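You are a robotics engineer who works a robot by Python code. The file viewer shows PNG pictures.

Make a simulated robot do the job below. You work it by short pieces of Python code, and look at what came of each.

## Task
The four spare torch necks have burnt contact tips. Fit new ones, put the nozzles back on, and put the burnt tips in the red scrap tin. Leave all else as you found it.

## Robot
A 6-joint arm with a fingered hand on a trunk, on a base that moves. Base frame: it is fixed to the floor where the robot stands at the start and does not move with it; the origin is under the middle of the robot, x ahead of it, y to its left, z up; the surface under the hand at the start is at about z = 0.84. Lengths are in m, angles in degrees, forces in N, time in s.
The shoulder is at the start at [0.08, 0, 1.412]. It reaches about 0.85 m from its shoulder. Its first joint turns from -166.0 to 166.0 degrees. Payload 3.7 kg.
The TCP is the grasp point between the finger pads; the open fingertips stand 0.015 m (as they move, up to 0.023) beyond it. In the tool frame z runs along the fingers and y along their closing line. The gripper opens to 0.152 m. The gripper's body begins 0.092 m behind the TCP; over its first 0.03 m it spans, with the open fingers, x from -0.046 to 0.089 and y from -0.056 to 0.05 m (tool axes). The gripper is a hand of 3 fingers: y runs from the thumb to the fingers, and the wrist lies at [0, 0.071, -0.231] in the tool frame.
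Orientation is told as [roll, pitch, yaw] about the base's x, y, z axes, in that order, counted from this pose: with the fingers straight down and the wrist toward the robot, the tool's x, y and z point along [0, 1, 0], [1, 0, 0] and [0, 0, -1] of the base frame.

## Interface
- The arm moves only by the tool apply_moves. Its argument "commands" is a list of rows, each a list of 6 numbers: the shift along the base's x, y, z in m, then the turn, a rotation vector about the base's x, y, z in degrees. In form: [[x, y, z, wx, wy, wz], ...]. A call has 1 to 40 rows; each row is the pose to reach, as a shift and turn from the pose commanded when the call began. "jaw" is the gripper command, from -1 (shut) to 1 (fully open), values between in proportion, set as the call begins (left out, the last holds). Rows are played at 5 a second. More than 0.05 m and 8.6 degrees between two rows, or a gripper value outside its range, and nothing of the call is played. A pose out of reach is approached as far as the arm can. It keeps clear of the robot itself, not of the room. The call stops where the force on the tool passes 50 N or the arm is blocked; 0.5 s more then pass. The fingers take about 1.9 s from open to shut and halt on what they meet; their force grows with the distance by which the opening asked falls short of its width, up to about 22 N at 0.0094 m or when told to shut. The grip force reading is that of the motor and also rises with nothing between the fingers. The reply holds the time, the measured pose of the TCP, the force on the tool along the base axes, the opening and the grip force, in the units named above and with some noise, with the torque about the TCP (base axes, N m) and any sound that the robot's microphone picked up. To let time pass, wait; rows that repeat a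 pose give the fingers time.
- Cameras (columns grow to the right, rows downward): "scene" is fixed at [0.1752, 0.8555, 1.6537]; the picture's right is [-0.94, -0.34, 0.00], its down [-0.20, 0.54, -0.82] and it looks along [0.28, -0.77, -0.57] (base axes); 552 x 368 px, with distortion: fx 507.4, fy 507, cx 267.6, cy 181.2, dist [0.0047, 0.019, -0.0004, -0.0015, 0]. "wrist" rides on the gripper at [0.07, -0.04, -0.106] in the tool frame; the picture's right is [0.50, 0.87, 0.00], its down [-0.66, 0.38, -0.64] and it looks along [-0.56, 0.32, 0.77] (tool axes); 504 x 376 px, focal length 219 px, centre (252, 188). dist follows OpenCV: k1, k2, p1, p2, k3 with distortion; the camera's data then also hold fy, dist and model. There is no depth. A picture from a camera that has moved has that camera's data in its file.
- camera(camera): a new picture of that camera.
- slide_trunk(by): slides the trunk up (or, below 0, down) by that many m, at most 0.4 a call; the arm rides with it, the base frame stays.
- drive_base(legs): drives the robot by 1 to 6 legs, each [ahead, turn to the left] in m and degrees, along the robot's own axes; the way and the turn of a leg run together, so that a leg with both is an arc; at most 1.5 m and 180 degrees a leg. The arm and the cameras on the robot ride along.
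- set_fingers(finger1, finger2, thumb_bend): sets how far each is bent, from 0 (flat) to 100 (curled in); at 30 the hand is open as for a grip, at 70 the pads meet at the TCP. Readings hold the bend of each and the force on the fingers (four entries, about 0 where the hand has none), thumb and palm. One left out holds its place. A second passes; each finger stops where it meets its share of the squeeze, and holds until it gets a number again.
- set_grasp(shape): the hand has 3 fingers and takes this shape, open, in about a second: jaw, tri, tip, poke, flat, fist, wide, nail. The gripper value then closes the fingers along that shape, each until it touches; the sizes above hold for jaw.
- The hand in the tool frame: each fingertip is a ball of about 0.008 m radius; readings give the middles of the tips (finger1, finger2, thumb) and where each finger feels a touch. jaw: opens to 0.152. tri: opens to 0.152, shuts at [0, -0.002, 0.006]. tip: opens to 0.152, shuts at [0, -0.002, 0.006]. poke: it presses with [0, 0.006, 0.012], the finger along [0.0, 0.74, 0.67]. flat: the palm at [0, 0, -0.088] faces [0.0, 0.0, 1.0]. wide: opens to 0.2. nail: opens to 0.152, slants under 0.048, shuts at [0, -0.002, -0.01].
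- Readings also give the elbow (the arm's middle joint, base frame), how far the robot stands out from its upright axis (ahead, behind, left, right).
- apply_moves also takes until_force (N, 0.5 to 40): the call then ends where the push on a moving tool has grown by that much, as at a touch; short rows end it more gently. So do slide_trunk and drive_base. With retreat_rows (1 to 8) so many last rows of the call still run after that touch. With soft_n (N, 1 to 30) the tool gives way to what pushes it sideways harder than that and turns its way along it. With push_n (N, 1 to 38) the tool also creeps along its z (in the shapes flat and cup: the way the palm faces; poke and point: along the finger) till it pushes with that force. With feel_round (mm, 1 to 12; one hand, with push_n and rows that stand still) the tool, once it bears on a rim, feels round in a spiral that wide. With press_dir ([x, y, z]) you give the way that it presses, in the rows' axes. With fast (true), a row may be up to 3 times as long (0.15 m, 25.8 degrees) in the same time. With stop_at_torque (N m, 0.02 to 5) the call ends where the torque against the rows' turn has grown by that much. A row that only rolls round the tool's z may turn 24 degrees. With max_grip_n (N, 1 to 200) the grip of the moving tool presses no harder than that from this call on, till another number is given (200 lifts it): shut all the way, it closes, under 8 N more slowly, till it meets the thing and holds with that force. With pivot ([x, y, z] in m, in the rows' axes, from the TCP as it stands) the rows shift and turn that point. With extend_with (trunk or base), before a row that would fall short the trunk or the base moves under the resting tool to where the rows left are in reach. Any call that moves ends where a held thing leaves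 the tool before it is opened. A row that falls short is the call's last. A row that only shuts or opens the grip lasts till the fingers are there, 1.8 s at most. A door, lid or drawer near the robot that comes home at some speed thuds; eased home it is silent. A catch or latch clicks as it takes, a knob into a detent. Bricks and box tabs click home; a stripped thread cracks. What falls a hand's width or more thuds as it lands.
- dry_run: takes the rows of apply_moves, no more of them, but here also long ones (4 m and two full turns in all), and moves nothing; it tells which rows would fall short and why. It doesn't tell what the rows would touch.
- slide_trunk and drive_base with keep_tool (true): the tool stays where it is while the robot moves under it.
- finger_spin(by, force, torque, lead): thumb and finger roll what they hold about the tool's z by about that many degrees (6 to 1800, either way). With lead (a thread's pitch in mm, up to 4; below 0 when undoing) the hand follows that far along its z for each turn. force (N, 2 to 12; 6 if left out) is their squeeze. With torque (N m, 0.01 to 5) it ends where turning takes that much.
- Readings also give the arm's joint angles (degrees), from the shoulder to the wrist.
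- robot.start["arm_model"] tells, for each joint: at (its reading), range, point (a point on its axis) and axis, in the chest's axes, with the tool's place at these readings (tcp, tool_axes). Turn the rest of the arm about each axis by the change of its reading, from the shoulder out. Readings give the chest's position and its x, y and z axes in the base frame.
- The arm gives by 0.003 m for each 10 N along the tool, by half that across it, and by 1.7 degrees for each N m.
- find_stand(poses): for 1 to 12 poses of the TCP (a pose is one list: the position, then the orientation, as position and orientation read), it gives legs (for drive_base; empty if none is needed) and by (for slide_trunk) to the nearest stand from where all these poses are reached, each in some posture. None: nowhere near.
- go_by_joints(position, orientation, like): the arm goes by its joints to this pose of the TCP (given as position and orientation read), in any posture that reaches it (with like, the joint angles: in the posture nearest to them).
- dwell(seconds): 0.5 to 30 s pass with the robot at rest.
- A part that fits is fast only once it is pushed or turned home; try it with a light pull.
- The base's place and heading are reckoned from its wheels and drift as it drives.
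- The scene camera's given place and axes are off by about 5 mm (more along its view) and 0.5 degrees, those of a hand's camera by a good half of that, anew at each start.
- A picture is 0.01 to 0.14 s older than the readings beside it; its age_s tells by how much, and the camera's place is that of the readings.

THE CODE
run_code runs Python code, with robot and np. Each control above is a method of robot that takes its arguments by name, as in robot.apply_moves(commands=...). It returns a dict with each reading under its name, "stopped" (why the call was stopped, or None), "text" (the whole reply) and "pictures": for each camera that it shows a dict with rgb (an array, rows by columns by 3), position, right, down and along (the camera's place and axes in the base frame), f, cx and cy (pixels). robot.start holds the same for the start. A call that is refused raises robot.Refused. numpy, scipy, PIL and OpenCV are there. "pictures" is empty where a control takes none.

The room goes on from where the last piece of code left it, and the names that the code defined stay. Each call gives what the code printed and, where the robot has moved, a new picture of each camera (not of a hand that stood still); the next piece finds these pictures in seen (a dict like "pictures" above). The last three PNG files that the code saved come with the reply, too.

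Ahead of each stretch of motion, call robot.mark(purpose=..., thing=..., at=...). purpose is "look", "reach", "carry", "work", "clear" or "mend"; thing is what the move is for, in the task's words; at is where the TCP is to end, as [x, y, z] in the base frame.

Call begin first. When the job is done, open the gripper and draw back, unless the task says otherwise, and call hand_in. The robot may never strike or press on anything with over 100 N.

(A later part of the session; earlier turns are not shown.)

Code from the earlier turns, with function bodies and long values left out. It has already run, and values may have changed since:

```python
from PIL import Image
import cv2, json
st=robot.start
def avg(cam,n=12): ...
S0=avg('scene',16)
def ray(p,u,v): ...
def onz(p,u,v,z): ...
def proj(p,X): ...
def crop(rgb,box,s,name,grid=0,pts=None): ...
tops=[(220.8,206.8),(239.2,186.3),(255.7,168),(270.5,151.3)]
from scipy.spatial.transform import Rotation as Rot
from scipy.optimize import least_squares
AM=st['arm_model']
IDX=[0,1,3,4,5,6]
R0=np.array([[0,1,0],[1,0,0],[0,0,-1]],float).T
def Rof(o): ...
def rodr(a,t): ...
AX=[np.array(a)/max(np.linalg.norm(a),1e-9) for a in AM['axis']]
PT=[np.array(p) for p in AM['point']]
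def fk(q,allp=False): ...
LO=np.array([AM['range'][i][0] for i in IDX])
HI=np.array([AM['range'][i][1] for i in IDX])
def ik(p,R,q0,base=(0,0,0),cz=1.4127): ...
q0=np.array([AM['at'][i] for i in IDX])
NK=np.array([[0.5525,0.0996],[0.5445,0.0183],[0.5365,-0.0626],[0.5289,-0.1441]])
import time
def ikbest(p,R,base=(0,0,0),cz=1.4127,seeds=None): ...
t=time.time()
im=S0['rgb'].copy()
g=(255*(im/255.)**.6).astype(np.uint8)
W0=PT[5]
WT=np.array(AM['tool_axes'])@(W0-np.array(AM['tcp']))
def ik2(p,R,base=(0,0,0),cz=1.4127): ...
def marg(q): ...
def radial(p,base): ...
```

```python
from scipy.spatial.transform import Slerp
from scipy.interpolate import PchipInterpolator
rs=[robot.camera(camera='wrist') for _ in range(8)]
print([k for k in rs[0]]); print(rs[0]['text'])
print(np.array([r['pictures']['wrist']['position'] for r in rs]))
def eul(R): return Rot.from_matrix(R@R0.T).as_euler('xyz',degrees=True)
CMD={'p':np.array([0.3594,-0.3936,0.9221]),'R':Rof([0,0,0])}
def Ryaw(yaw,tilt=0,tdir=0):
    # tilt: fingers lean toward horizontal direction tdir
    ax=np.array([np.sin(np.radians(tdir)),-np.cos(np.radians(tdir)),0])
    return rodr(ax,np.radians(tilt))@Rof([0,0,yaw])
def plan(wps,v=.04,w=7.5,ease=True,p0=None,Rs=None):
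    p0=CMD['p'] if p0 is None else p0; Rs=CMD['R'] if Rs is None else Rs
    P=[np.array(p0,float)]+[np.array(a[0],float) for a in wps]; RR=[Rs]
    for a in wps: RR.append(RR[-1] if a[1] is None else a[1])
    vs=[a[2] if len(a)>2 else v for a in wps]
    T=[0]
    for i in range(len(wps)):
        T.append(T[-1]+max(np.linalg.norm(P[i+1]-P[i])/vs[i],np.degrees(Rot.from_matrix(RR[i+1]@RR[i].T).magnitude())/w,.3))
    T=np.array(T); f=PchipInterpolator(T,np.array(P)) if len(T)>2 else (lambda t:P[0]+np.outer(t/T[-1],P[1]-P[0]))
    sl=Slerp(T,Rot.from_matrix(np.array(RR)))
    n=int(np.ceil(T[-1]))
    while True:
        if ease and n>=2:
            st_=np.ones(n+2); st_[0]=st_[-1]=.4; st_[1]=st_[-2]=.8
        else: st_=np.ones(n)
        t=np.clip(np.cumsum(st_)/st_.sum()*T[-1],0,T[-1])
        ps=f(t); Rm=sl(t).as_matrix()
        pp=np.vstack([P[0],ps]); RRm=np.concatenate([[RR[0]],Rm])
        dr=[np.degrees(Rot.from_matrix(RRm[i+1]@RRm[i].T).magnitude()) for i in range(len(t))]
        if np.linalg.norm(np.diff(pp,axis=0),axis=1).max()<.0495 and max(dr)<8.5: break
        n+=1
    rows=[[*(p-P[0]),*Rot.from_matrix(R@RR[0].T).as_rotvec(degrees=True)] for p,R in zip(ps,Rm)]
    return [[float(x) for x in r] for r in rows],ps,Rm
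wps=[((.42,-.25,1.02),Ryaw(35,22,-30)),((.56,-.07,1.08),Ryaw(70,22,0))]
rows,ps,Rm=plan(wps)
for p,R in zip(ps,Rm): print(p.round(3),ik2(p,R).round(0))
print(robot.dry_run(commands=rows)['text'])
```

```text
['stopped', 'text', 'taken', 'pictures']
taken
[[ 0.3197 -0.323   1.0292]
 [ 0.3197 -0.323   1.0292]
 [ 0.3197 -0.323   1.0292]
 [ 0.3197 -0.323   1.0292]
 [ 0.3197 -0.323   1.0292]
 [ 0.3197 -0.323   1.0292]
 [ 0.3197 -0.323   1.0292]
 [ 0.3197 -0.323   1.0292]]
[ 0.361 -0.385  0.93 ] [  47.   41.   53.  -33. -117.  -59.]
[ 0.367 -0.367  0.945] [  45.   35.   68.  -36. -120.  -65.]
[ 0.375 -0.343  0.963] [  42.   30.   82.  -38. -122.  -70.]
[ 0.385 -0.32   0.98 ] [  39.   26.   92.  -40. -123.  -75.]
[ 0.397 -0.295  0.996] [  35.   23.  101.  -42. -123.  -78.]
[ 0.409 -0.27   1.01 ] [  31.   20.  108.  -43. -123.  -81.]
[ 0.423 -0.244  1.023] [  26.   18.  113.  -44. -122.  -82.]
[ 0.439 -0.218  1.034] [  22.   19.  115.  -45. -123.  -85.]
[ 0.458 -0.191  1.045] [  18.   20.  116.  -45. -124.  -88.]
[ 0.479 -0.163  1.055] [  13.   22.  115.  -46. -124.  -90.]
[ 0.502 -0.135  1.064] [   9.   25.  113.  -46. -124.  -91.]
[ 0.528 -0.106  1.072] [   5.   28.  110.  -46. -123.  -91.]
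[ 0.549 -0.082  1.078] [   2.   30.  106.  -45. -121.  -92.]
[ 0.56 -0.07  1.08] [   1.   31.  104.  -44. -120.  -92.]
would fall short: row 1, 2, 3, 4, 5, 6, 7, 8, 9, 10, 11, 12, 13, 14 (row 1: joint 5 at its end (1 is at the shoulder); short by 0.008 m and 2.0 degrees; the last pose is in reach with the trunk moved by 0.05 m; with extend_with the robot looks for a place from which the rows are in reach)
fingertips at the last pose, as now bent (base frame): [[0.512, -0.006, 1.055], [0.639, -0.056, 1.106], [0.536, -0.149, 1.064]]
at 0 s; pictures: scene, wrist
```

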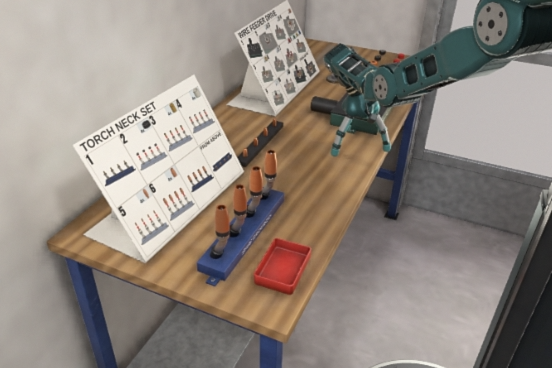

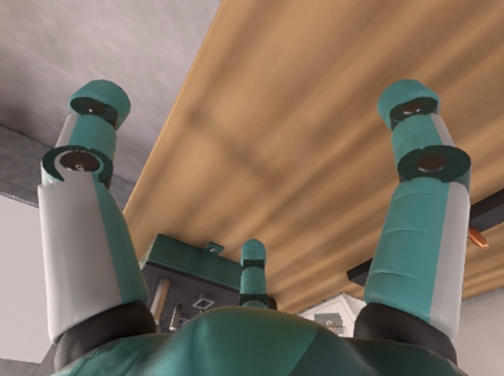

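```python
CAMP=np.array([.07,-.04,-.106]); pw=st['pictures']['wrist']; Rs_=Rof(st['orientation'])
CAMR=Rs_.T@np.stack([pw['right'],pw['down'],pw['along']],1); print(CAMR, Rs_.T@(pw['position']-np.array(st['position'])))
def camat(p,R):
    M=R@CAMR; return dict(position=np.array(p)+R@CAMP,right=M[:,0],down=M[:,1],along=M[:,2],f=219.3,cx=252,cy=188)
card=np.array([[.7205,.1608,.84],[.866,.1368,1.106],[.798,-.2855,1.104],[.651,-.261,.84]])
def jpath(qa,qb,n,cz=1.4127,base=(0,0,0)):
    Rb=rodr([0,0,1],np.radians(base[2]))
    return [(Rb@fk(qa+(qb-qa)*s)[0]+[base[0],base[1],cz],Rb@fk(qa+(qb-qa)*s)[1]) for s in np.linspace(0,1,n+1)[1:]]
for p,yaw,tilt in (((.55,-.08,1.07),85,22),((.52,-.08,1.06),85,25),((.58,-.06,1.06),80,15),((.56,-.06,1.06),90,15)):
    R=Ryaw(yaw,tilt,0); q=ik2(p,R); c=camat(p,R)
    print(q.round(),c['position'].round(3),proj(c,card).round().tolist(),proj(c,[[.52,-.02,.85]]).round(),proj(c,np.c_[NK,np.ones(4)]).round().tolist())
qb=ik2((.55,-.08,1.07),Ryaw(85,25,0))
for p,R in jpath(q0,qb,8): print(p.round(3),eul(R).round(),(p+np.array(st['fingertips'])@R.T)[:,2].min().round(3))
```

```text
[[ 5.01510867e-01 -6.61930356e-01 -5.57138551e-01]
 [ 8.65226017e-01  3.84255871e-01  3.22172880e-01]
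 [ 7.00000000e-04 -6.43600000e-01  7.65400000e-01]] [ 0.07063165 -0.03922334 -0.1071    ]
[   1.   26.  110.  -43. -111. -103.] [ 0.442 -0.114  1.141] [[343.0, 161.0], [285.0, 300.0], [13.0, 234.0], [121.0, 14.0]] [[347.  11.]] [[425.0, 181.0], [370.0, 146.0], [295.0, 98.0], [187.0, 29.0]]
[   2.   19.  118.  -42. -109. -102.] [ 0.409 -0.114  1.125] [[336.0, 165.0], [278.0, 295.0], [27.0, 236.0], [121.0, 30.0]] [[335.  34.]] [[401.0, 198.0], [347.0, 169.0], [276.0, 130.0], [177.0, 76.0]]
[  -1.   35.   93.  -44. -114.  -97.] [ 0.479 -0.087  1.143] [[346.0, 161.0], [302.0, 325.0], [-25.0, 269.0], [97.0, 27.0]] [[329. -11.]] [[450.0, 155.0], [378.0, 114.0], [280.0, 59.0], [138.0, -21.0]]
[  -1.   30.  102.  -44. -111. -107.] [ 0.465 -0.1    1.144] [[321.0, 178.0], [261.0, 327.0], [-79.0, 245.0], [96.0, 11.0]] [[326.  28.]] [[404.0, 192.0], [351.0, 150.0], [276.0, 92.0], [159.0, 1.0]]
[ 0.408 -0.371  0.936] [-2. -3. 11.] 0.926
[ 0.451 -0.341  0.951] [-5. -5. 22.] 0.938
[ 0.487 -0.304  0.968] [-8. -7. 33.] 0.953
[ 0.516 -0.263  0.986] [-12.  -8.  44.] 0.97
[ 0.537 -0.218  1.006] [-15.  -7.  55.] 0.987
[ 0.55  -0.171  1.027] [-19.  -6.  65.] 1.003
[ 0.554 -0.125  1.048] [-22.  -5.  76.] 1.019
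[ 0.55 -0.08  1.07] [-25.  -2.  85.] 1.035
at 0 s; pictures: none, as the robot has not moved
```

```python
def rows_of(poses):
    return [[float(x) for x in [*(p-CMD['p']),*Rot.from_matrix(R@CMD['R'].T).as_rotvec(degrees=True)]] for p,R in poses]
LOG=[]
def show(r,keys=('time','position','orientation','contact_force','ft_torque','finger_gap','finger_force','fingertips','finger forces','joint angles')):
    print('stopped:',r['stopped'],'|',' '.join(f'{k}={r[k]}' for k in keys if k in r))
    known=set(st.keys())
    ex={k:v for k,v in r.items() if k not in known and k not in('pictures','text')}
    if ex: print('   extra:',ex)
def play(poses,quiet=False,**kw):
    r=robot.apply_moves(commands=rows_of(poses),**kw); LOG.append(r)
    if r['stopped'] is None and not any(k in kw for k in('push_n','soft_n')):
        CMD['p'],CMD['R']=np.array(poses[-1][0]),np.array(poses[-1][1])
    else:
        CMD['p'],CMD['R']=np.array(r['position']),Rof(r['orientation'])
    if not quiet: show(r)
    return r
def go(wps,v=.04,w=7.5,ease=True,hold=0,**kw):
    rows,ps,Rm=plan(wps,v,w,ease); poses=list(zip(ps,Rm))
    return play(poses+[poses[-1]]*hold,**kw)
qm=ik2((.47,-.28,1.02),Ryaw(42,30,-15)); qb=ik2((.53,-.08,1.08),Ryaw(85,28,0)); print(qm.round(),qb.round())
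fq=PchipInterpolator([0,.5,1],np.array([q0,qm,qb]))
s=np.r_[.4,.8,np.ones(11),.8,.4]; s=np.cumsum(s)/s.sum()
poses=[(fk(fq(x))[0]+[0,0,1.4110],fk(fq(x))[1]) for x in s]
for p,R in poses:
    ft=p+np.array(st['fingertips'])@R.T
    print(p.round(3),eul(R).round(),ft[:,2].min().round(3),min(np.linalg.norm(ft-[*n,1.0],axis=1).min() for n in NK).round(3))
d=robot.dry_run(commands=rows_of(poses)); print(d['text'])
```

```text
[  32.   21.  107.  -31. -109.  -80.] [   2.   21.  120.  -42. -110. -102.]
[ 0.369 -0.394  0.924] [-2. -2.  2.] 0.915 0.228
[ 0.386 -0.39   0.93 ] [-5. -6.  7.] 0.915 0.215
[ 0.405 -0.378  0.942] [ -9. -10.  13.] 0.921 0.195
[ 0.421 -0.361  0.957] [-14. -13.  21.] 0.933 0.171
[ 0.435 -0.34   0.975] [-18. -15.  28.] 0.948 0.147
[ 0.448 -0.316  0.993] [-22. -16.  35.] 0.965 0.122
[ 0.462 -0.292  1.01 ] [-25. -16.  42.] 0.982 0.1
[ 0.478 -0.268  1.026] [-27. -15.  49.] 0.999 0.079
[ 0.492 -0.242  1.04 ] [-28. -14.  55.] 1.012 0.064
[ 0.505 -0.215  1.053] [-29. -12.  62.] 1.022 0.059
[ 0.515 -0.185  1.064] [-30. -10.  68.] 1.03 0.066
[ 0.522 -0.154  1.072] [-30.  -8.  73.] 1.036 0.075
[ 0.527 -0.121  1.077] [-30.  -5.  79.] 1.04 0.072
[ 0.53  -0.094  1.078] [-29.  -3.  83.] 1.041 0.076
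[ 0.53  -0.08   1.078] [-28.  -2.  86.] 1.041 0.073
every row is in reach
fingertips at the last pose, as now bent (base frame): [[0.472, -0.032, 1.041], [0.6, -0.045, 1.11], [0.526, -0.164, 1.07]]
at 0 s; pictures: scene, wrist
```

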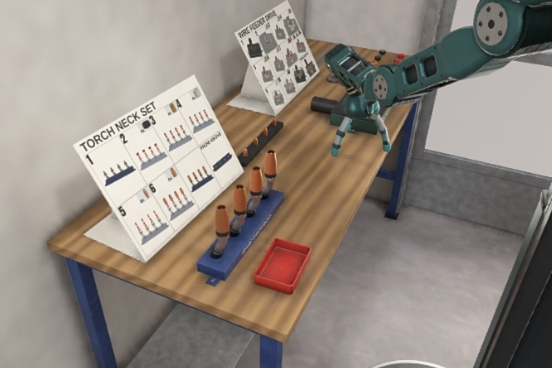

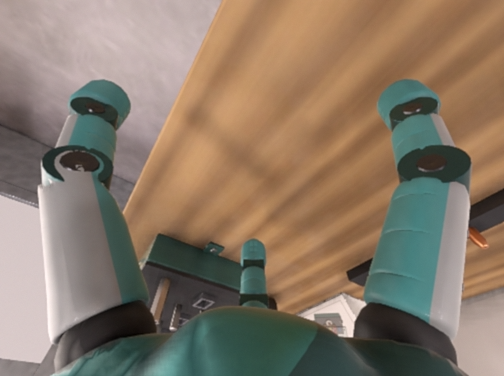

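```python
robot.mark(purpose="reach",thing="nozzle of the first torch neck",at=[0.53,-0.08,1.08])
r=play(poses)
W1=avg('wrist',12); S1=avg('scene',8)
VIEWS=[(W1,r)]
Image.fromarray(cv2.resize(W1['rgb'][::-1,::-1],None,fx=3,fy=3,interpolation=cv2.INTER_CUBIC)).save('a.png')
```

```text
stopped: None | time=3.5 position=[0.5296, -0.0809, 1.0776] orientation=[-27.8, -2.2, 85.8] contact_force=[-0.4, 0.0, 1.3] ft_torque=[0.01, 0.03, -0.01] finger_gap=0.1519 finger_force=0.0 fingertips=[[0.0734, 0.0417, 0.0058], [-0.0732, 0.0422, 0.0064], [0.0002, -0.0841, 0.0054]] finger forces=[0.1, 0.0, 0.1, 0.0, 0.0, 0.1] joint angles=[1.6, 20.8, 0.0, 119.8, -42.2, -109.6, -102.4]
   extra: {"joints allow a turn about the tool's z of": [0.0, -70.0]}
at 4 s; pictures: scene, wrist, a.png
```

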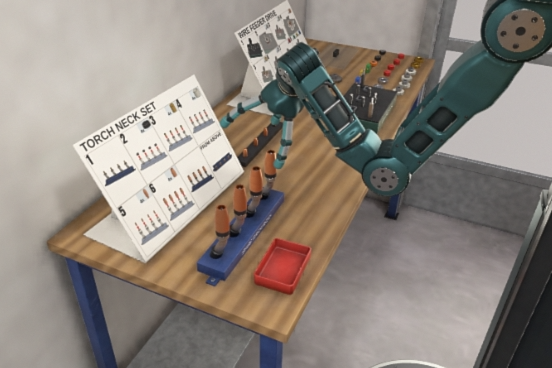

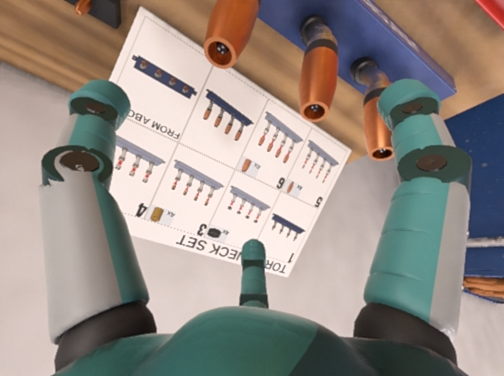

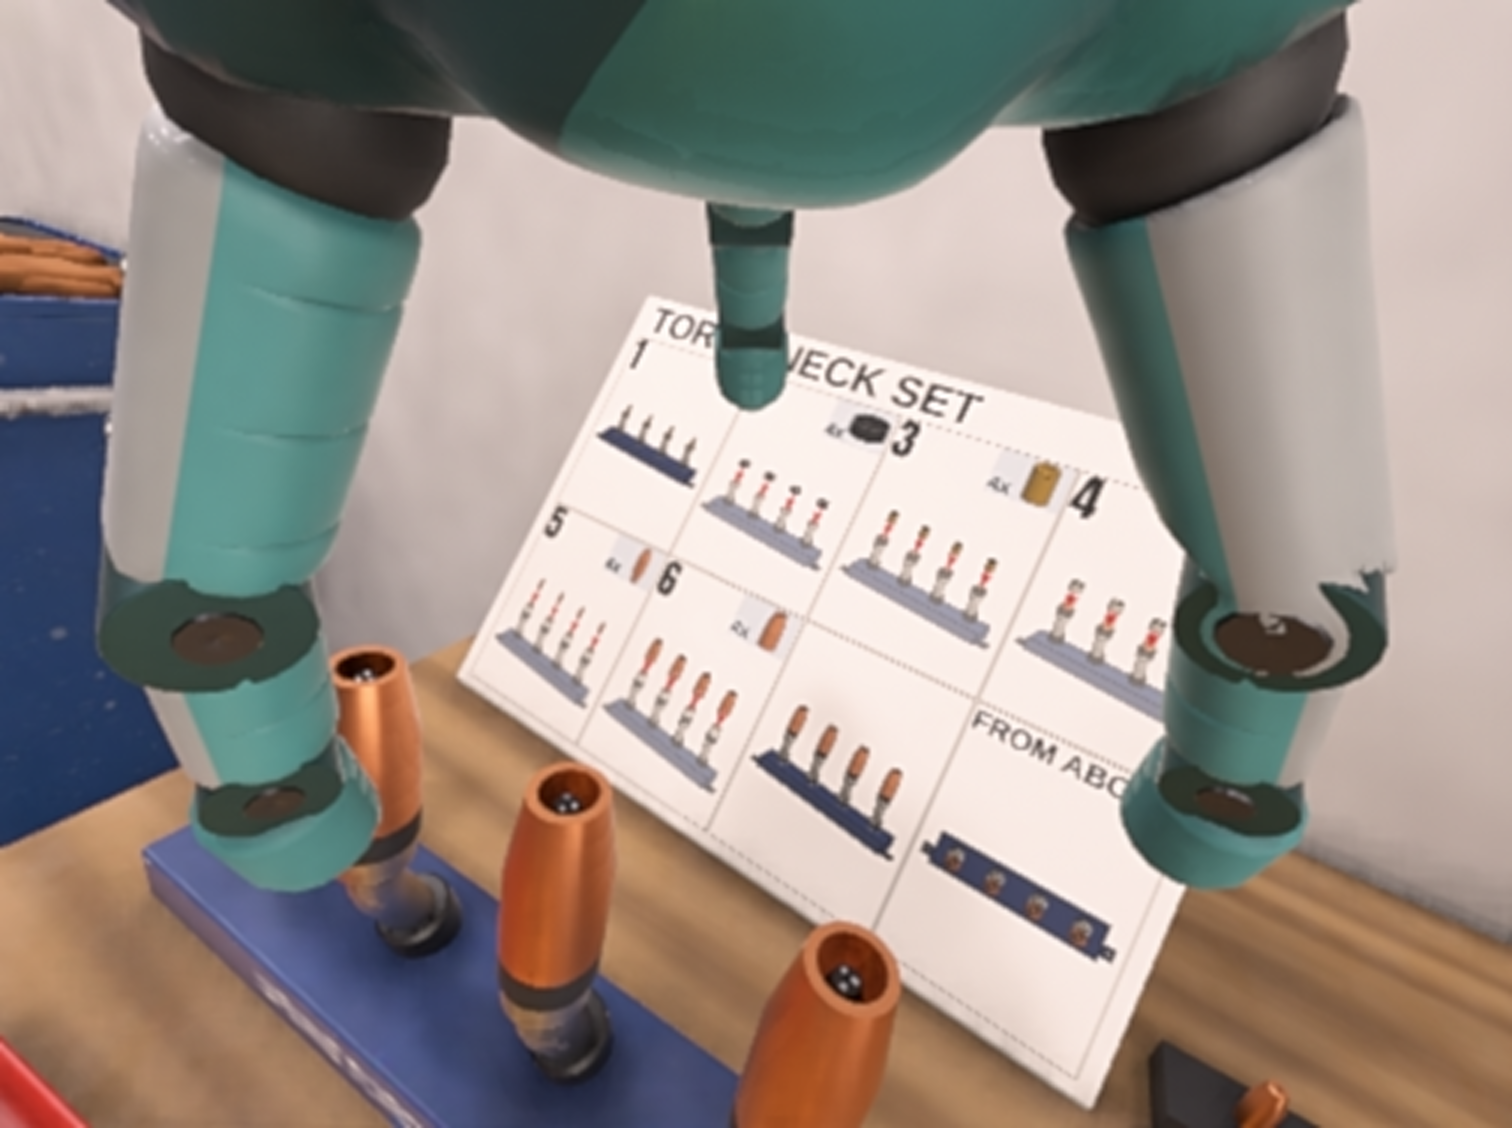

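```python
f=W1['rgb'][::-1,::-1]
crop(f,(155,150,395,290),6,'a.png')
crop(W1['rgb'],(190,0,410,170),6,'b.png',10)
crop(W1['rgb'],(330,20,460,110),10,'c.png')
```

```text
at 4 s; pictures: a.png, b.png, c.png
```

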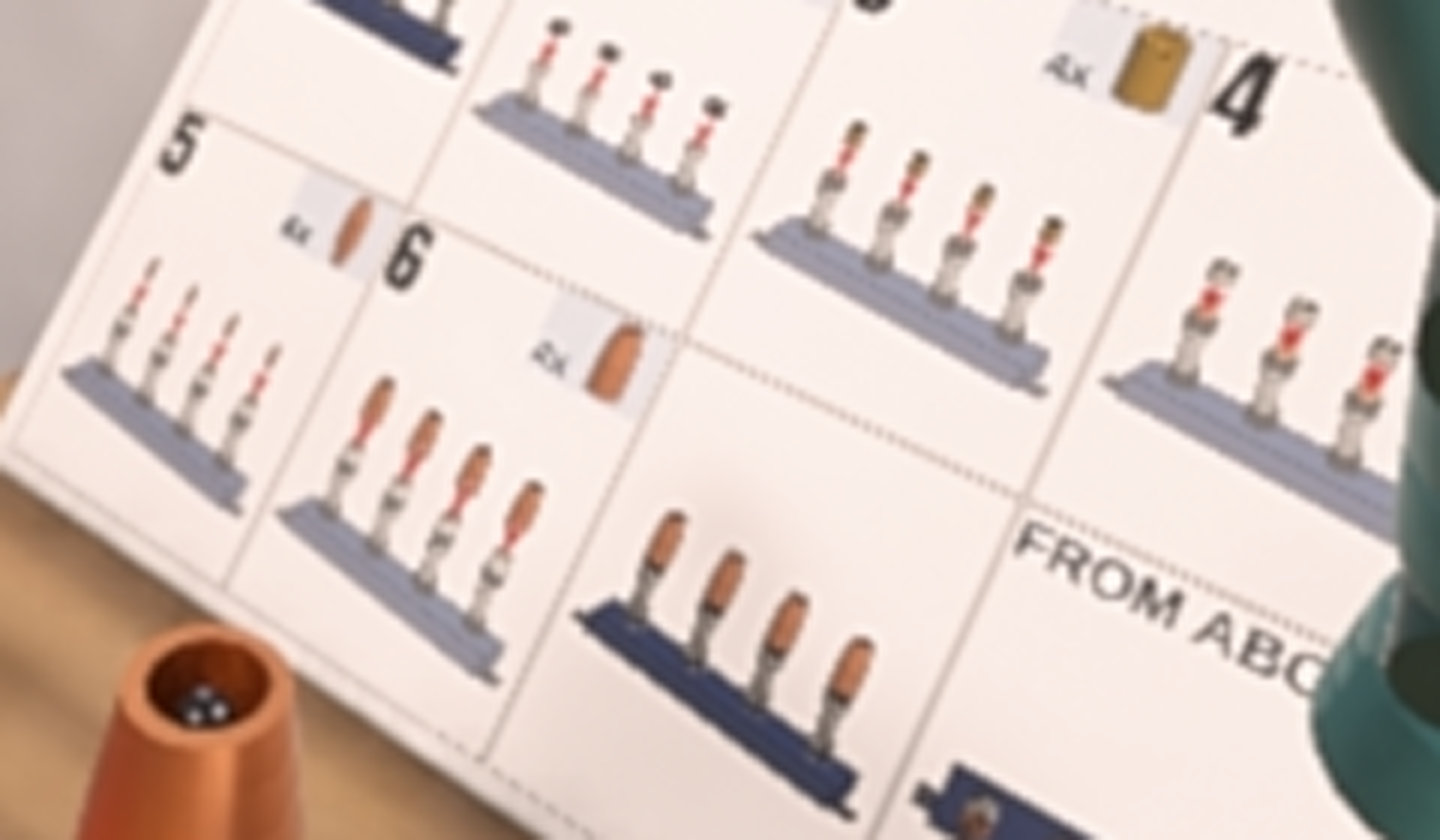

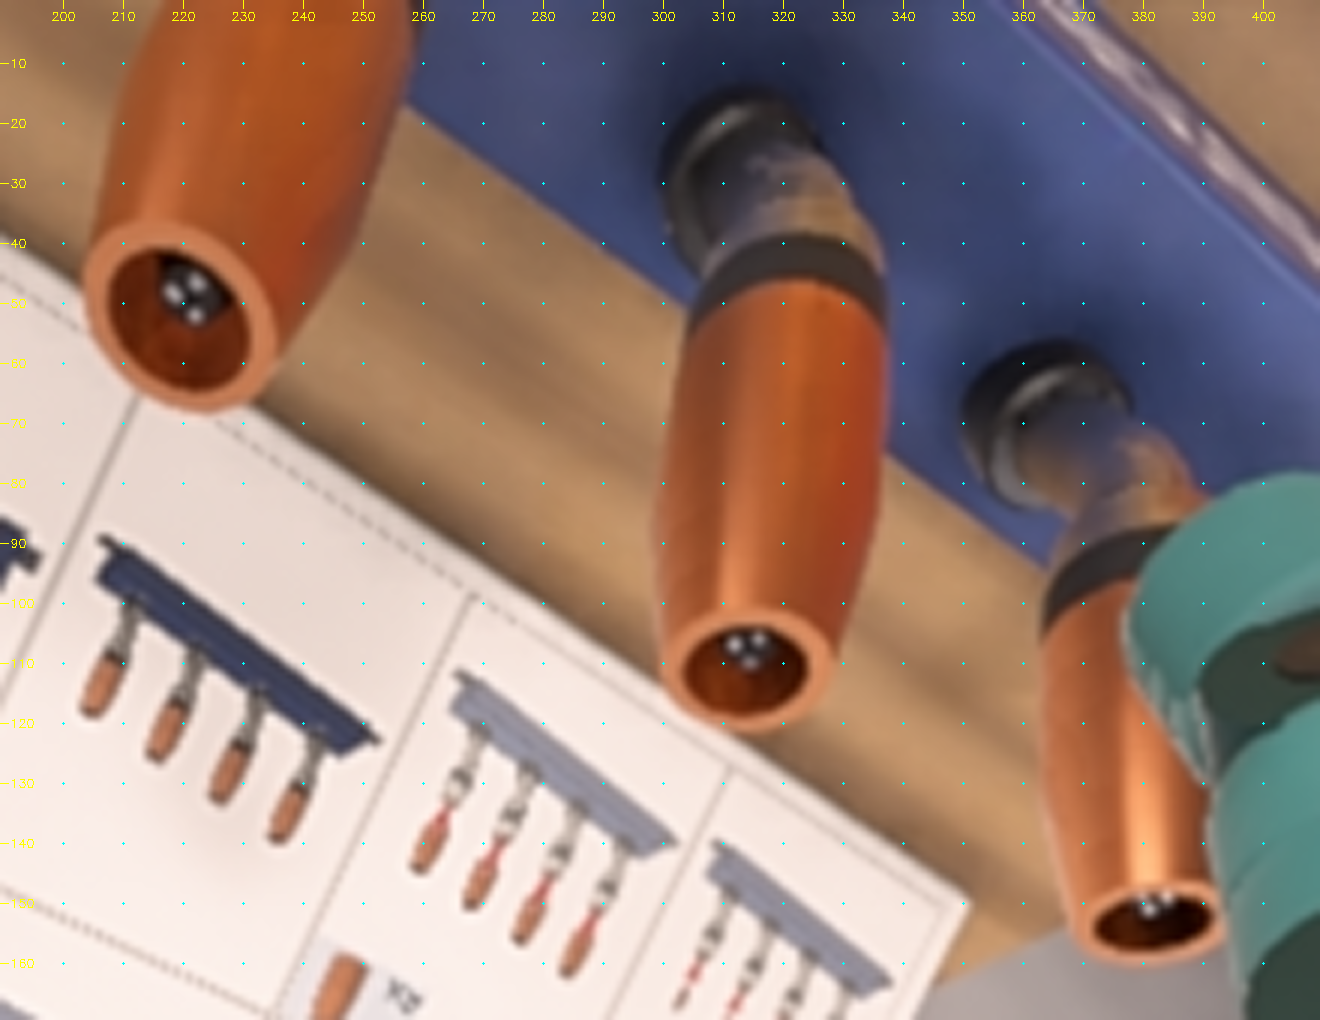

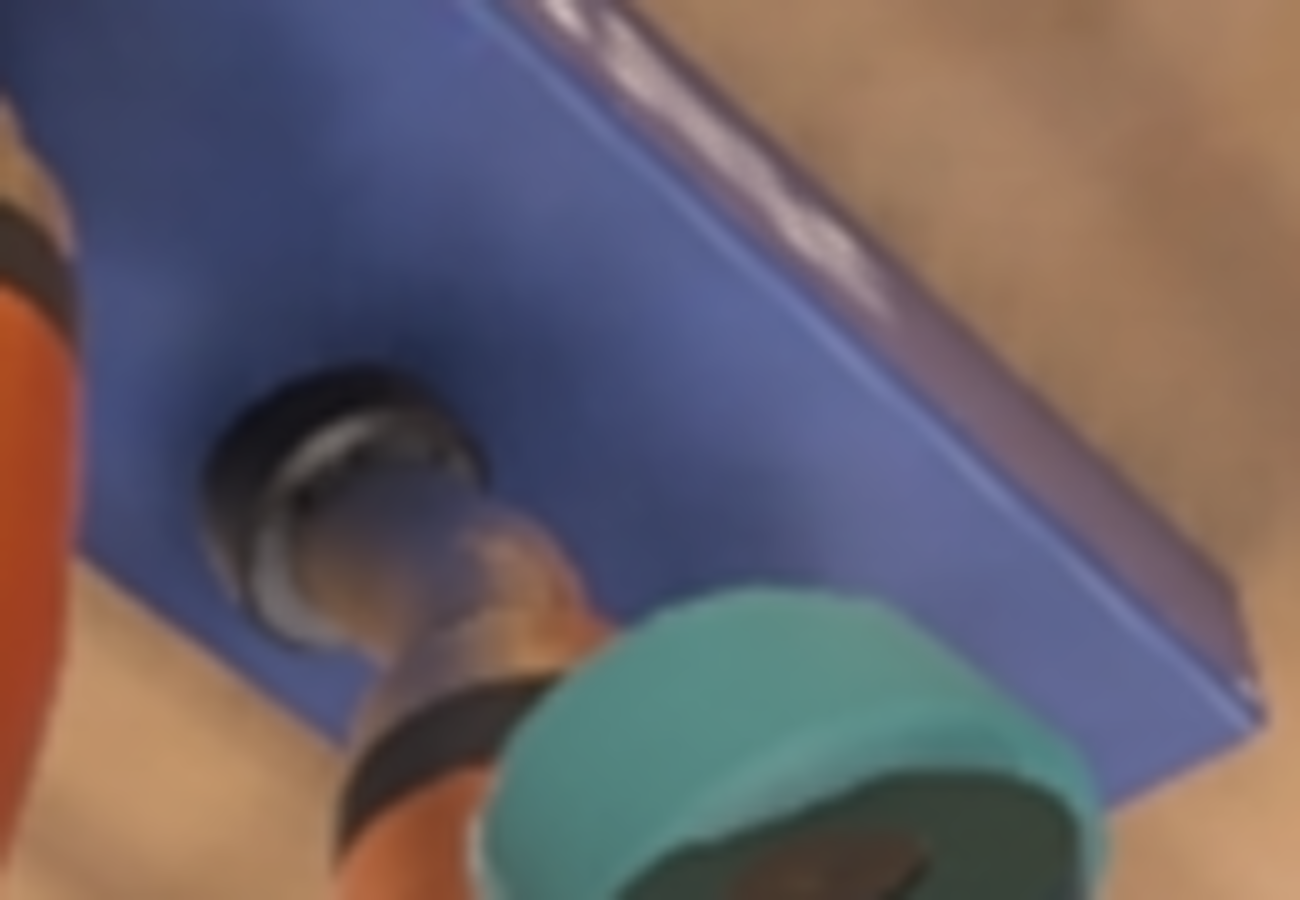

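```python
def tri(obs):
    A=np.zeros((3,3));b=np.zeros(3)
    for p,(u,v) in obs:
        o,d=ray(p,u,v); M=np.eye(3)-np.outer(d,d); A+=M;b+=M@o
    X=np.linalg.solve(A,b); return X,[(proj(p,X)[0]-uv).round(1).tolist() for p,uv in obs]
for a,b in zip(tops,[(381.7,153.5),(313.8,111),(219.3,52.5)]): print(tri([(S0,a),(W1,b)]))
print(tri([(S0,(145.7,262.5)),(W1,(351.2,150))]))
print(tri([(S0,(244,171)),(W1,(140,6.5))]))
print(tri([(S0,(73,145.5)),(W1,(288.5,276.5))]))
print(tri([(S0,(224,271.5)),(W1,(456,91.5))]))
print(tri([(S0,(224,280)),(W1,(453,78))]))
# size of nozzle 2
X=tri([(S0,tops[1]),(W1,(313.8,111))])[0]
def circ(c,r,n=24): t=np.linspace(0,2*np.pi,n,endpoint=False); return np.array(c)+r*np.c_[np.cos(t),np.sin(t),0*t]
pts=np.vstack([circ(X,.0105),circ(X-[0,0,.03],.0145),circ(X-[0,0,.072],.0145)])
crop(W1['rgb'],(280,20,360,130),9,'a.png',10,proj(W1,pts))
crop(S0['rgb'],(220,175,260,235),15,'b.png',10,proj(S0,pts))
```

```text
(array([0.56472191, 0.07339235, 0.97649169]), [[0.4, 0.4], [-0.8, 0.9]])
(array([ 0.56150936, -0.02136101,  0.9684899 ]), [[0.2, 0.3], [-0.5, 0.7]])
(array([ 0.56117925, -0.1249726 ,  0.95571109]), [[-0.1, -0.0], [0.1, -0.2]])
(array([0.71149297, 0.16949188, 0.8475582 ]), [[1.0, 1.1], [-1.2, 1.4]])
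(array([ 0.63983437, -0.23932531,  0.85399353]), [[0.6, 0.7], [-0.8, 2.2]])
(array([0.85723104, 0.14625244, 1.10698692]), [[0.5, 2.7], [-1.5, 2.1]])
(array([0.52493453, 0.15435842, 0.86988263]), [[1.3, 0.7], [-2.5, 2.3]])
(array([0.52539602, 0.15535971, 0.84474753]), [[1.4, 0.8], [-2.7, 2.6]])
at 4 s; pictures: a.png, b.png
```

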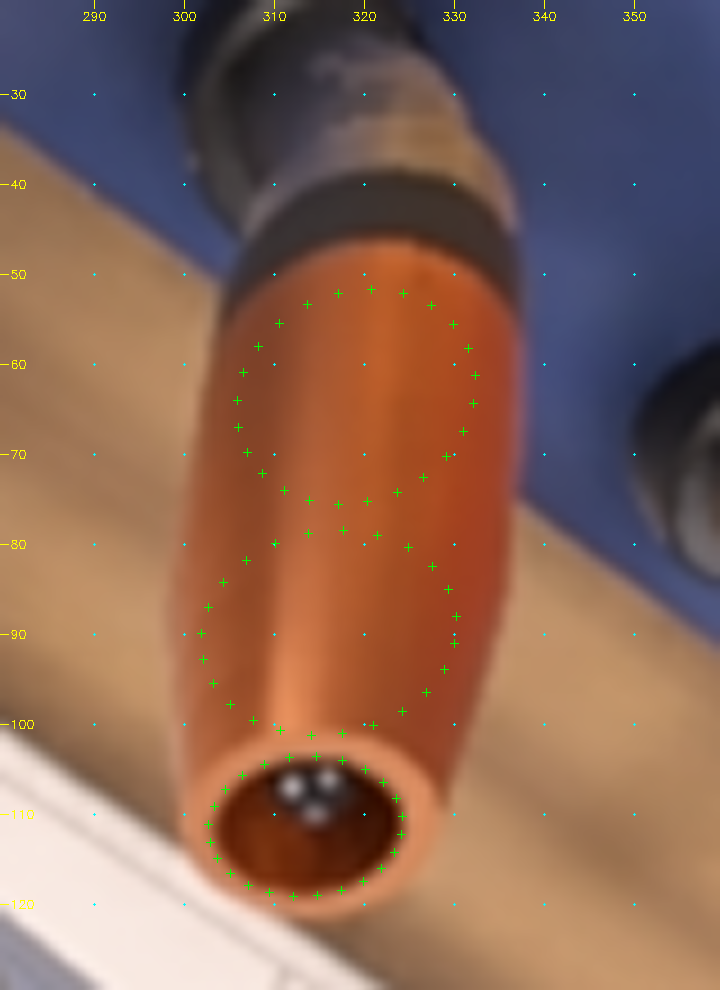

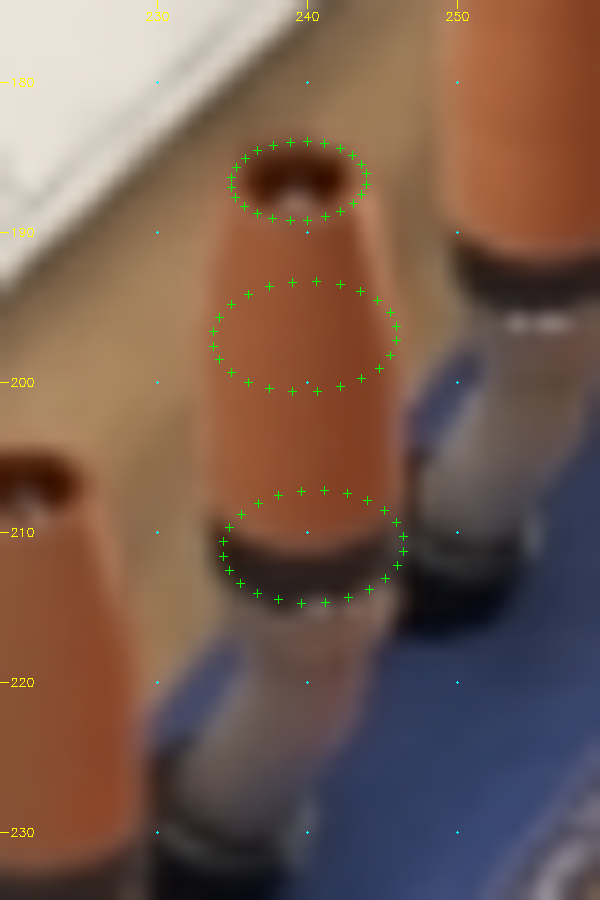

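```python
XS=[]
for a,b in zip(tops[1:],[(381.7,153.5),(313.8,111),(219.3,52.5)]): 
    t=tri([(S0,a),(W1,b)]);print(t);XS.append(t[0])
XS=np.array(XS); print(np.diff(XS,axis=0))
X=XS[1]
pts=np.vstack([circ(X,.0105),circ(X-[0,0,.025],.0145),circ(X-[0,0,.062],.0145)])
crop(W1['rgb'],(280,20,360,130),9,'a.png',10,proj(W1,pts))
crop(S0['rgb'],(235,155,275,215),15,'b.png',10,proj(S0,pts))
```

```text
(array([0.53530347, 0.03480539, 1.01106628]), [[0.9, 0.9], [-2.3, 2.4]])
(array([ 0.52727396, -0.04393842,  1.01151721]), [[0.8, 0.8], [-2.1, 2.9]])
(array([ 0.51906308, -0.1214771 ,  1.01301444]), [[0.7, 0.8], [-1.9, 3.9]])
[[-0.0080295  -0.07874381  0.00045093]
 [-0.00821088 -0.07753868  0.00149723]]
at 4 s; pictures: a.png, b.png
```

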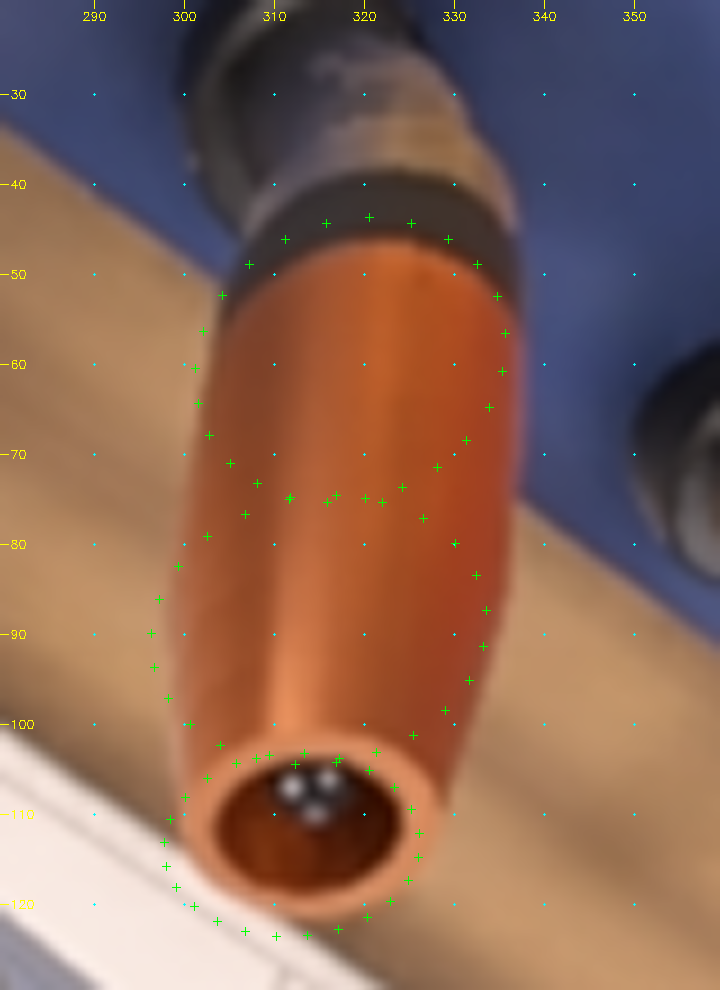

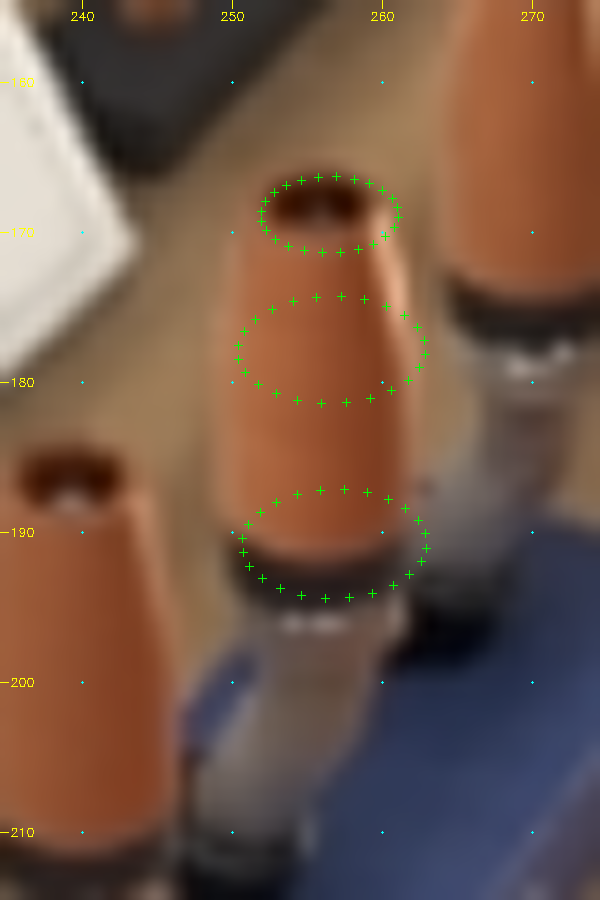

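```python
NK=np.array([[.5435,.114],[.5353,.035],[.527,-.044],[.519,-.123]])
hd=-25; bx,by=.14-.08*np.cos(np.radians(hd)),-.29-.08*np.sin(np.radians(hd)); a=np.degrees(np.arctan2(by,bx)); L=np.hypot(bx,by); print(bx,by,a,L)
path=[(0,0,a*s) for s in np.linspace(0,1,4)]+[(bx*s,by*s,a) for s in np.linspace(.33,1,3)]+[(bx,by,a+(hd-a)*s) for s in (.5,1)]
for p,R in (((.535,.035,1.075),Ryaw(145,10,20)),((.53,.0,1.075),Ryaw(145,12,20))):
    for b in path: 
        q=ik2(p,R,b); print(np.round(b,2),None if q is None else q.round(),round(marg(q)))
B=(bx,by,hd)
for n in NK:
    r_,az=radial(n,B); print(round(r_,3),round(az),[(rel,[int(marg(ik2([*n,z],Rof([0,0,az+rel]),B))) for z in(.98,1.05,1.08)]) for rel in (120,135,150,160)])
for n in [(.667,-.31),(.648,-.517),(.42,.08),(.44,-.1)]:
    r_,az=radial(n,B); print(round(r_,3),round(az),[(rel,[int(marg(ik2([*n,z],Rof([0,0,az+rel]),B))) for z in(.875,.92,1.05)]) for rel in (120,135,150,160)])
```

```text
0.06749537703706801 -0.256190539060744 -75.24037187685961 0.2649324786159873
[ 0.  0. -0.] [ -10.   24.  116.  -26.  -99. -146.] 16
[  0.     0.   -25.08] [ -40.   26.  113.  -29.  -99. -143.] 16
[  0.     0.   -50.16] [ -68.   30.  106.  -31.  -97. -139.] 18
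[  0.     0.   -75.24] [ -94.   34.   97.  -31.  -94. -136.] 21
[ 2.000e-02 -8.000e-02 -7.524e+01] [-105.   36.   93.  -37.  -97. -128.] 18
[ 4.000e-02 -1.700e-01 -7.524e+01] [-115.   41.   83.  -42.  -98. -119.] 17
[ 7.000e-02 -2.600e-01 -7.524e+01] [-124.   48.   67.  -45.  -98. -107.] 17
[  0.07  -0.26 -50.12] [-100.   43.   80.  -46. -103. -111.] 12
[  0.07  -0.26 -25.  ] [ -75.   37.   91.  -47. -107. -115.] 8
[ 0.  0. -0.] [  -4.   22.  120.  -21.  -97. -149.] 18
[  0.     0.   -25.08] [ -34.   23.  117.  -25.  -98. -145.] 17
[  0.     0.   -50.16] [ -63.   26.  111.  -27.  -96. -142.] 19
[  0.     0.   -75.24] [ -89.   31.  102.  -28.  -93. -139.] 22
[ 2.000e-02 -8.000e-02 -7.524e+01] [-101.   32.  100.  -35.  -96. -131.] 19
[ 4.000e-02 -1.700e-01 -7.524e+01] [-112.   36.   93.  -42.  -99. -122.] 16
[ 7.000e-02 -2.600e-01 -7.524e+01] [-122.   42.   81.  -45.  -99. -112.] 16
[  0.07  -0.26 -50.12] [ -98.   37.   91.  -47. -104. -115.] 11
[  0.07  -0.26 -25.  ] [ -73.   32.  101.  -48. -107. -119.] 8
0.571 45 [(120, [33, 22, 18]), (135, [38, 27, 23]), (150, [26, 22, 20]), (160, [15, 12, 10])]
0.512 39 [(120, [22, 13, 9]), (135, [29, 18, 14]), (150, [23, 18, 17]), (160, [13, 10, 8])]
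0.459 32 [(120, [16, 6, 2]), (135, [23, 12, 7]), (150, [21, 16, 11]), (160, [12, 8, 7])]
0.414 24 [(120, [12, 2, -1]), (135, [19, 7, 2]), (150, [20, 11, 6]), (160, [11, 7, 5])]
0.527 -2 [(120, [43, 35, 15]), (135, [50, 41, 20]), (150, [33, 28, 19]), (160, [20, 17, 10])]
0.556 -24 [(120, [-99, 41, 20]), (135, [35, 46, 25]), (150, [36, 30, 21]), (160, [22, 18, 11])]
0.464 53 [(120, [34, 26, 7]), (135, [41, 33, 12]), (150, [30, 26, 16]), (160, [18, 15, 8])]
0.355 32 [(120, [25, 18, -2]), (135, [34, 26, 2]), (150, [29, 25, 6]), (160, [17, 14, 6])]
at 4 s; pictures: none, as the robot has not moved
```

```python
robot.mark(purpose="reach",thing="nozzle of the first torch neck",at=[0.54,0.06,1.07])
r=go([((.54,.06,1.07),Ryaw(153,10,20))],jaw=0.3)
W2=avg('wrist',10); S2=avg('scene',8); VIEWS.append((W2,r))
r=robot.drive_base(legs=[[0,-75.2],[0.265,0],[0,50.2]],keep_tool=True); print(r['text'])
CMD['p'],CMD['R']=np.array(r['position']),Rof(r['orientation'])
W3=avg('wrist',10); S3=avg('scene',8); VIEWS.append((W3,r))
Image.fromarray(cv2.resize(np.hstack([W2['rgb'],W3['rgb']]),None,fx=1.8,fy=1.8,interpolation=cv2.INTER_CUBIC)).save('a.png')
```

```text
stopped: None | time=6.3 position=[0.5391, 0.06, 1.0713] orientation=[-7.2, 6.6, 152.4] contact_force=[0.0, -1.3, -0.6] ft_torque=[-0.01, 0.01, -0.04] finger_gap=0.0974 finger_force=0.0 fingertips=[[0.0496, 0.029, 0.0053], [-0.05, 0.0288, 0.007], [0.0004, -0.0587, 0.0055]] finger forces=[0.0, 0.1, 0.0, 0.1, 0.0, 0.1] joint angles=[-12.3, 24.0, 0.0, 115.4, -23.2, -96.5, -149.6]
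   extra: {"joints allow a turn about the tool's z of": [40.0, -20.0]}
time: 30.1
position: [0.5341, 0.057, 1.0706]
orientation: [-7.4, 6.4, 152.9]
contact_force: [-0.1, -0.1, -0.2]
ft_torque: [0.02, 0.05, -0.03]
finger_gap: 0.0974
finger_force: 0.0
shape: jaw
bend: [44.0, 44.0, 45.0]
finger forces: [0.0, 0.1, 0.1, 0.1, 0.1, 0.0]
fingertips: [[0.0496, 0.029, 0.0053], [-0.05, 0.0288, 0.007], [0.0004, -0.0587, 0.0055]]
joint angles: [-75.1, 38.1, 0.0, 87.9, -45.0, -102.0, -118.5]
elbow: [0.2908, -0.109, 1.1631]
trunk travel left (down, up): [-0.772, 0.068]
robot x, y, heading: [0.0759, -0.263, -23.5]
stands out: [0.378, 0.268, 0.551, 0.304]
chest position: [0.0699, -0.2615, 1.4119]
chest axes: [[0.9169, -0.3991, 0.0], [0.3991, 0.9169, -0.0002], [0.0001, 0.0001, 1.0]]
at 30 s; pictures: scene, wrist, a.png
```

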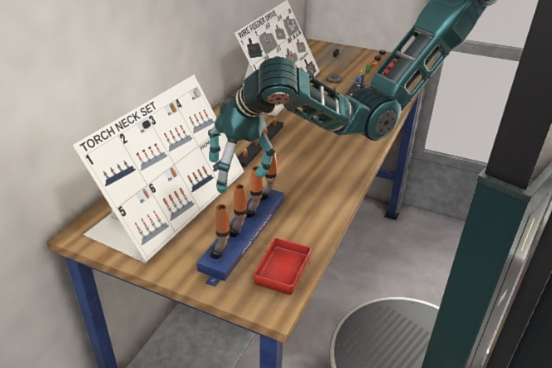

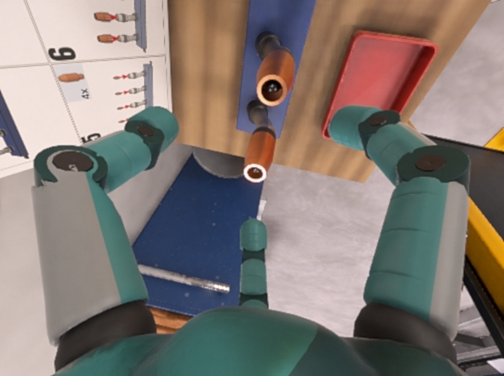

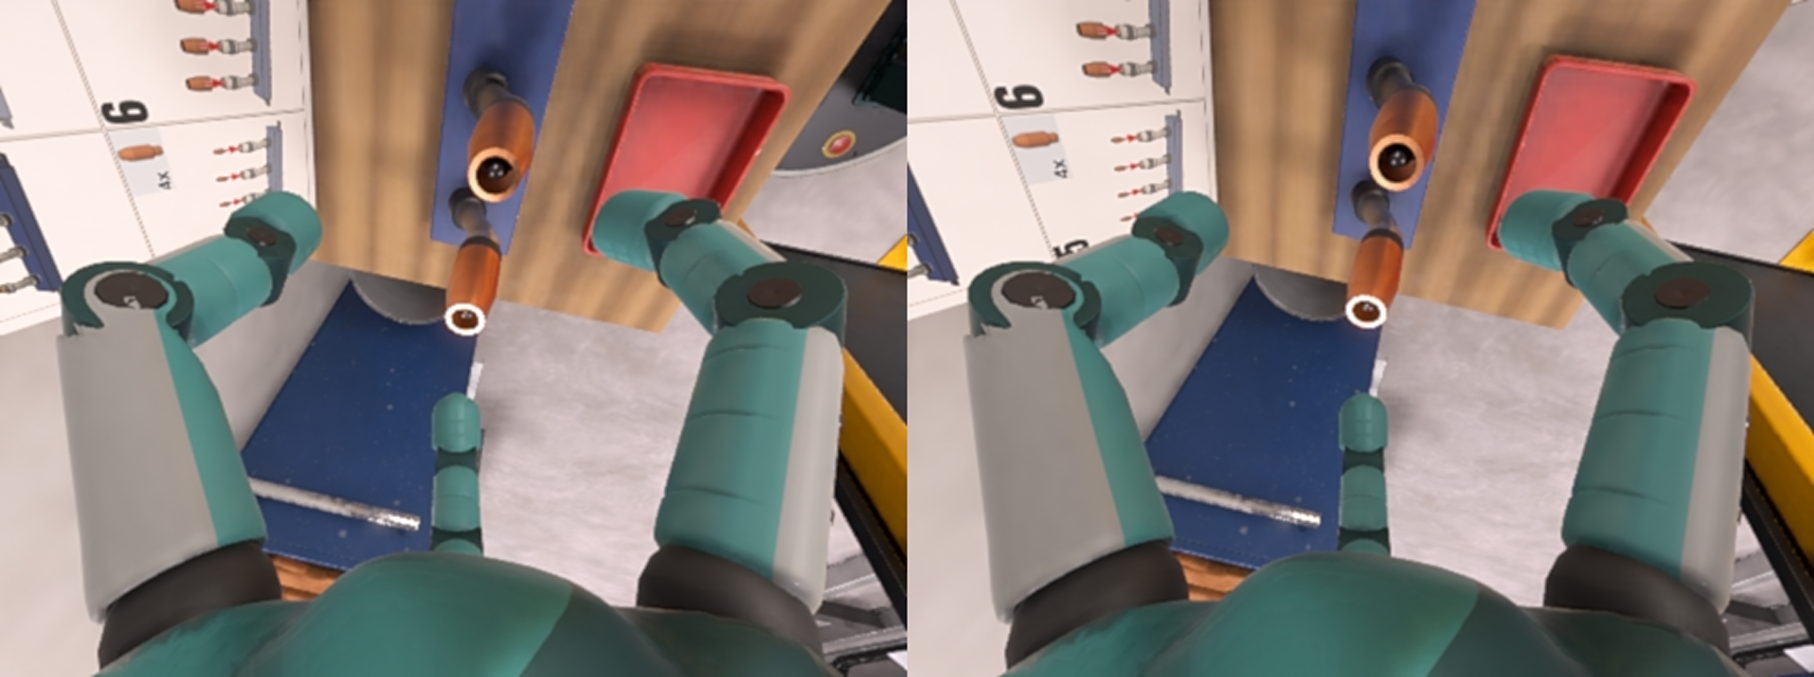

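```python
from scipy.ndimage import map_coordinates, gaussian_filter
BASE=(0.0699,-0.2615,-23.52)
qq=np.array(r['joint angles'])[IDX]; print(np.array(r['chest axes']).T@fk(qq)[0]+r['chest position'], r['position'])
def rim_edges(p,c,rad,sign=1,span=.0016,n=40,ch=0):
    # sub-pixel edge points near a horizontal circle; sign=+1: brighter outward
    g=p['rgb'][...,ch].astype(float); out=[]
    for t in np.linspace(0,2*np.pi,n,endpoint=False):
        rr=np.linspace(rad-span,rad+span,41); uv=proj(p,np.array(c)+np.outer(rr,[np.cos(t),np.sin(t),0]))
        val=map_coordinates(g,[uv[:,1],uv[:,0]],order=3,mode='nearest'); d=sign*np.gradient(val); k=d.argmax()
        if 0<k<40: out.append(uv[k])
    return np.array(out)
def rim_fit(p,uv,z,rad=.0075):
    c=onz(p,*uv,z)
    for it in range(4):
        E=rim_edges(p,c,rad); P=np.array([onz(p,*e,z) for e in E])
        s=least_squares(lambda a:(np.hypot(P[:,0]-a[0],P[:,1]-a[1])-a[2])*1e3,[c[0],c[1],rad],loss='soft_l1',f_scale=.15).x
        c=np.array([s[0],s[1],z]); rad=s[2]
    return c,rad,proj(p,c)[0],E
OB={}
ims=[]
for nm,p,l in (('W1',W1,{1:(381.7,153.5),2:(313.8,111),3:(219.3,52.5)}),('W2',W2,{0:(258,177),1:(274,96)}),('W3',W3,{0:(254.5,172),1:(272,89)})):
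    for k,uv in l.items():
        c,rad,cu,E=rim_fit(p,uv,1.011); OB[nm,k]=cu; print(nm,k,c.round(4),round(rad,5),cu.round(2))
        u,v=int(cu[0]),int(cu[1]); ims.append(crop(p['rgb'],(u-20,v-20,u+20,v+20),6,None,0,E[::2]))
Image.fromarray(np.hstack(ims)).save('a.png')
print(tri([(W1,OB['W1',1]),(W2,OB['W2',1])]))
```

```text
[0.5347179  0.05780506 1.07110855] [0.5341, 0.057, 1.0706]
W1 1 [0.5319 0.0333 1.011 ] 0.0073 [381.48 153.52]
W1 2 [ 0.525  -0.0439  1.011 ] 0.00755 [313.64 111.67]
W1 3 [ 0.5181 -0.121   1.011 ] 0.00765 [219.31  53.52]
W2 0 [0.5408 0.1129 1.011 ] 0.0072 [257.88 177.09]
W2 1 [0.5336 0.0355 1.011 ] 0.00754 [274.5   97.32]
W3 0 [0.5388 0.1039 1.011 ] 0.00718 [254.56 172.78]
W3 1 [0.5314 0.0273 1.011 ] 0.00752 [271.55  90.49]
(array([0.53388913, 0.03612843, 1.00875179]), [[0.4, 0.1], [-0.2, -0.4]])
at 30 s; pictures: a.png
```

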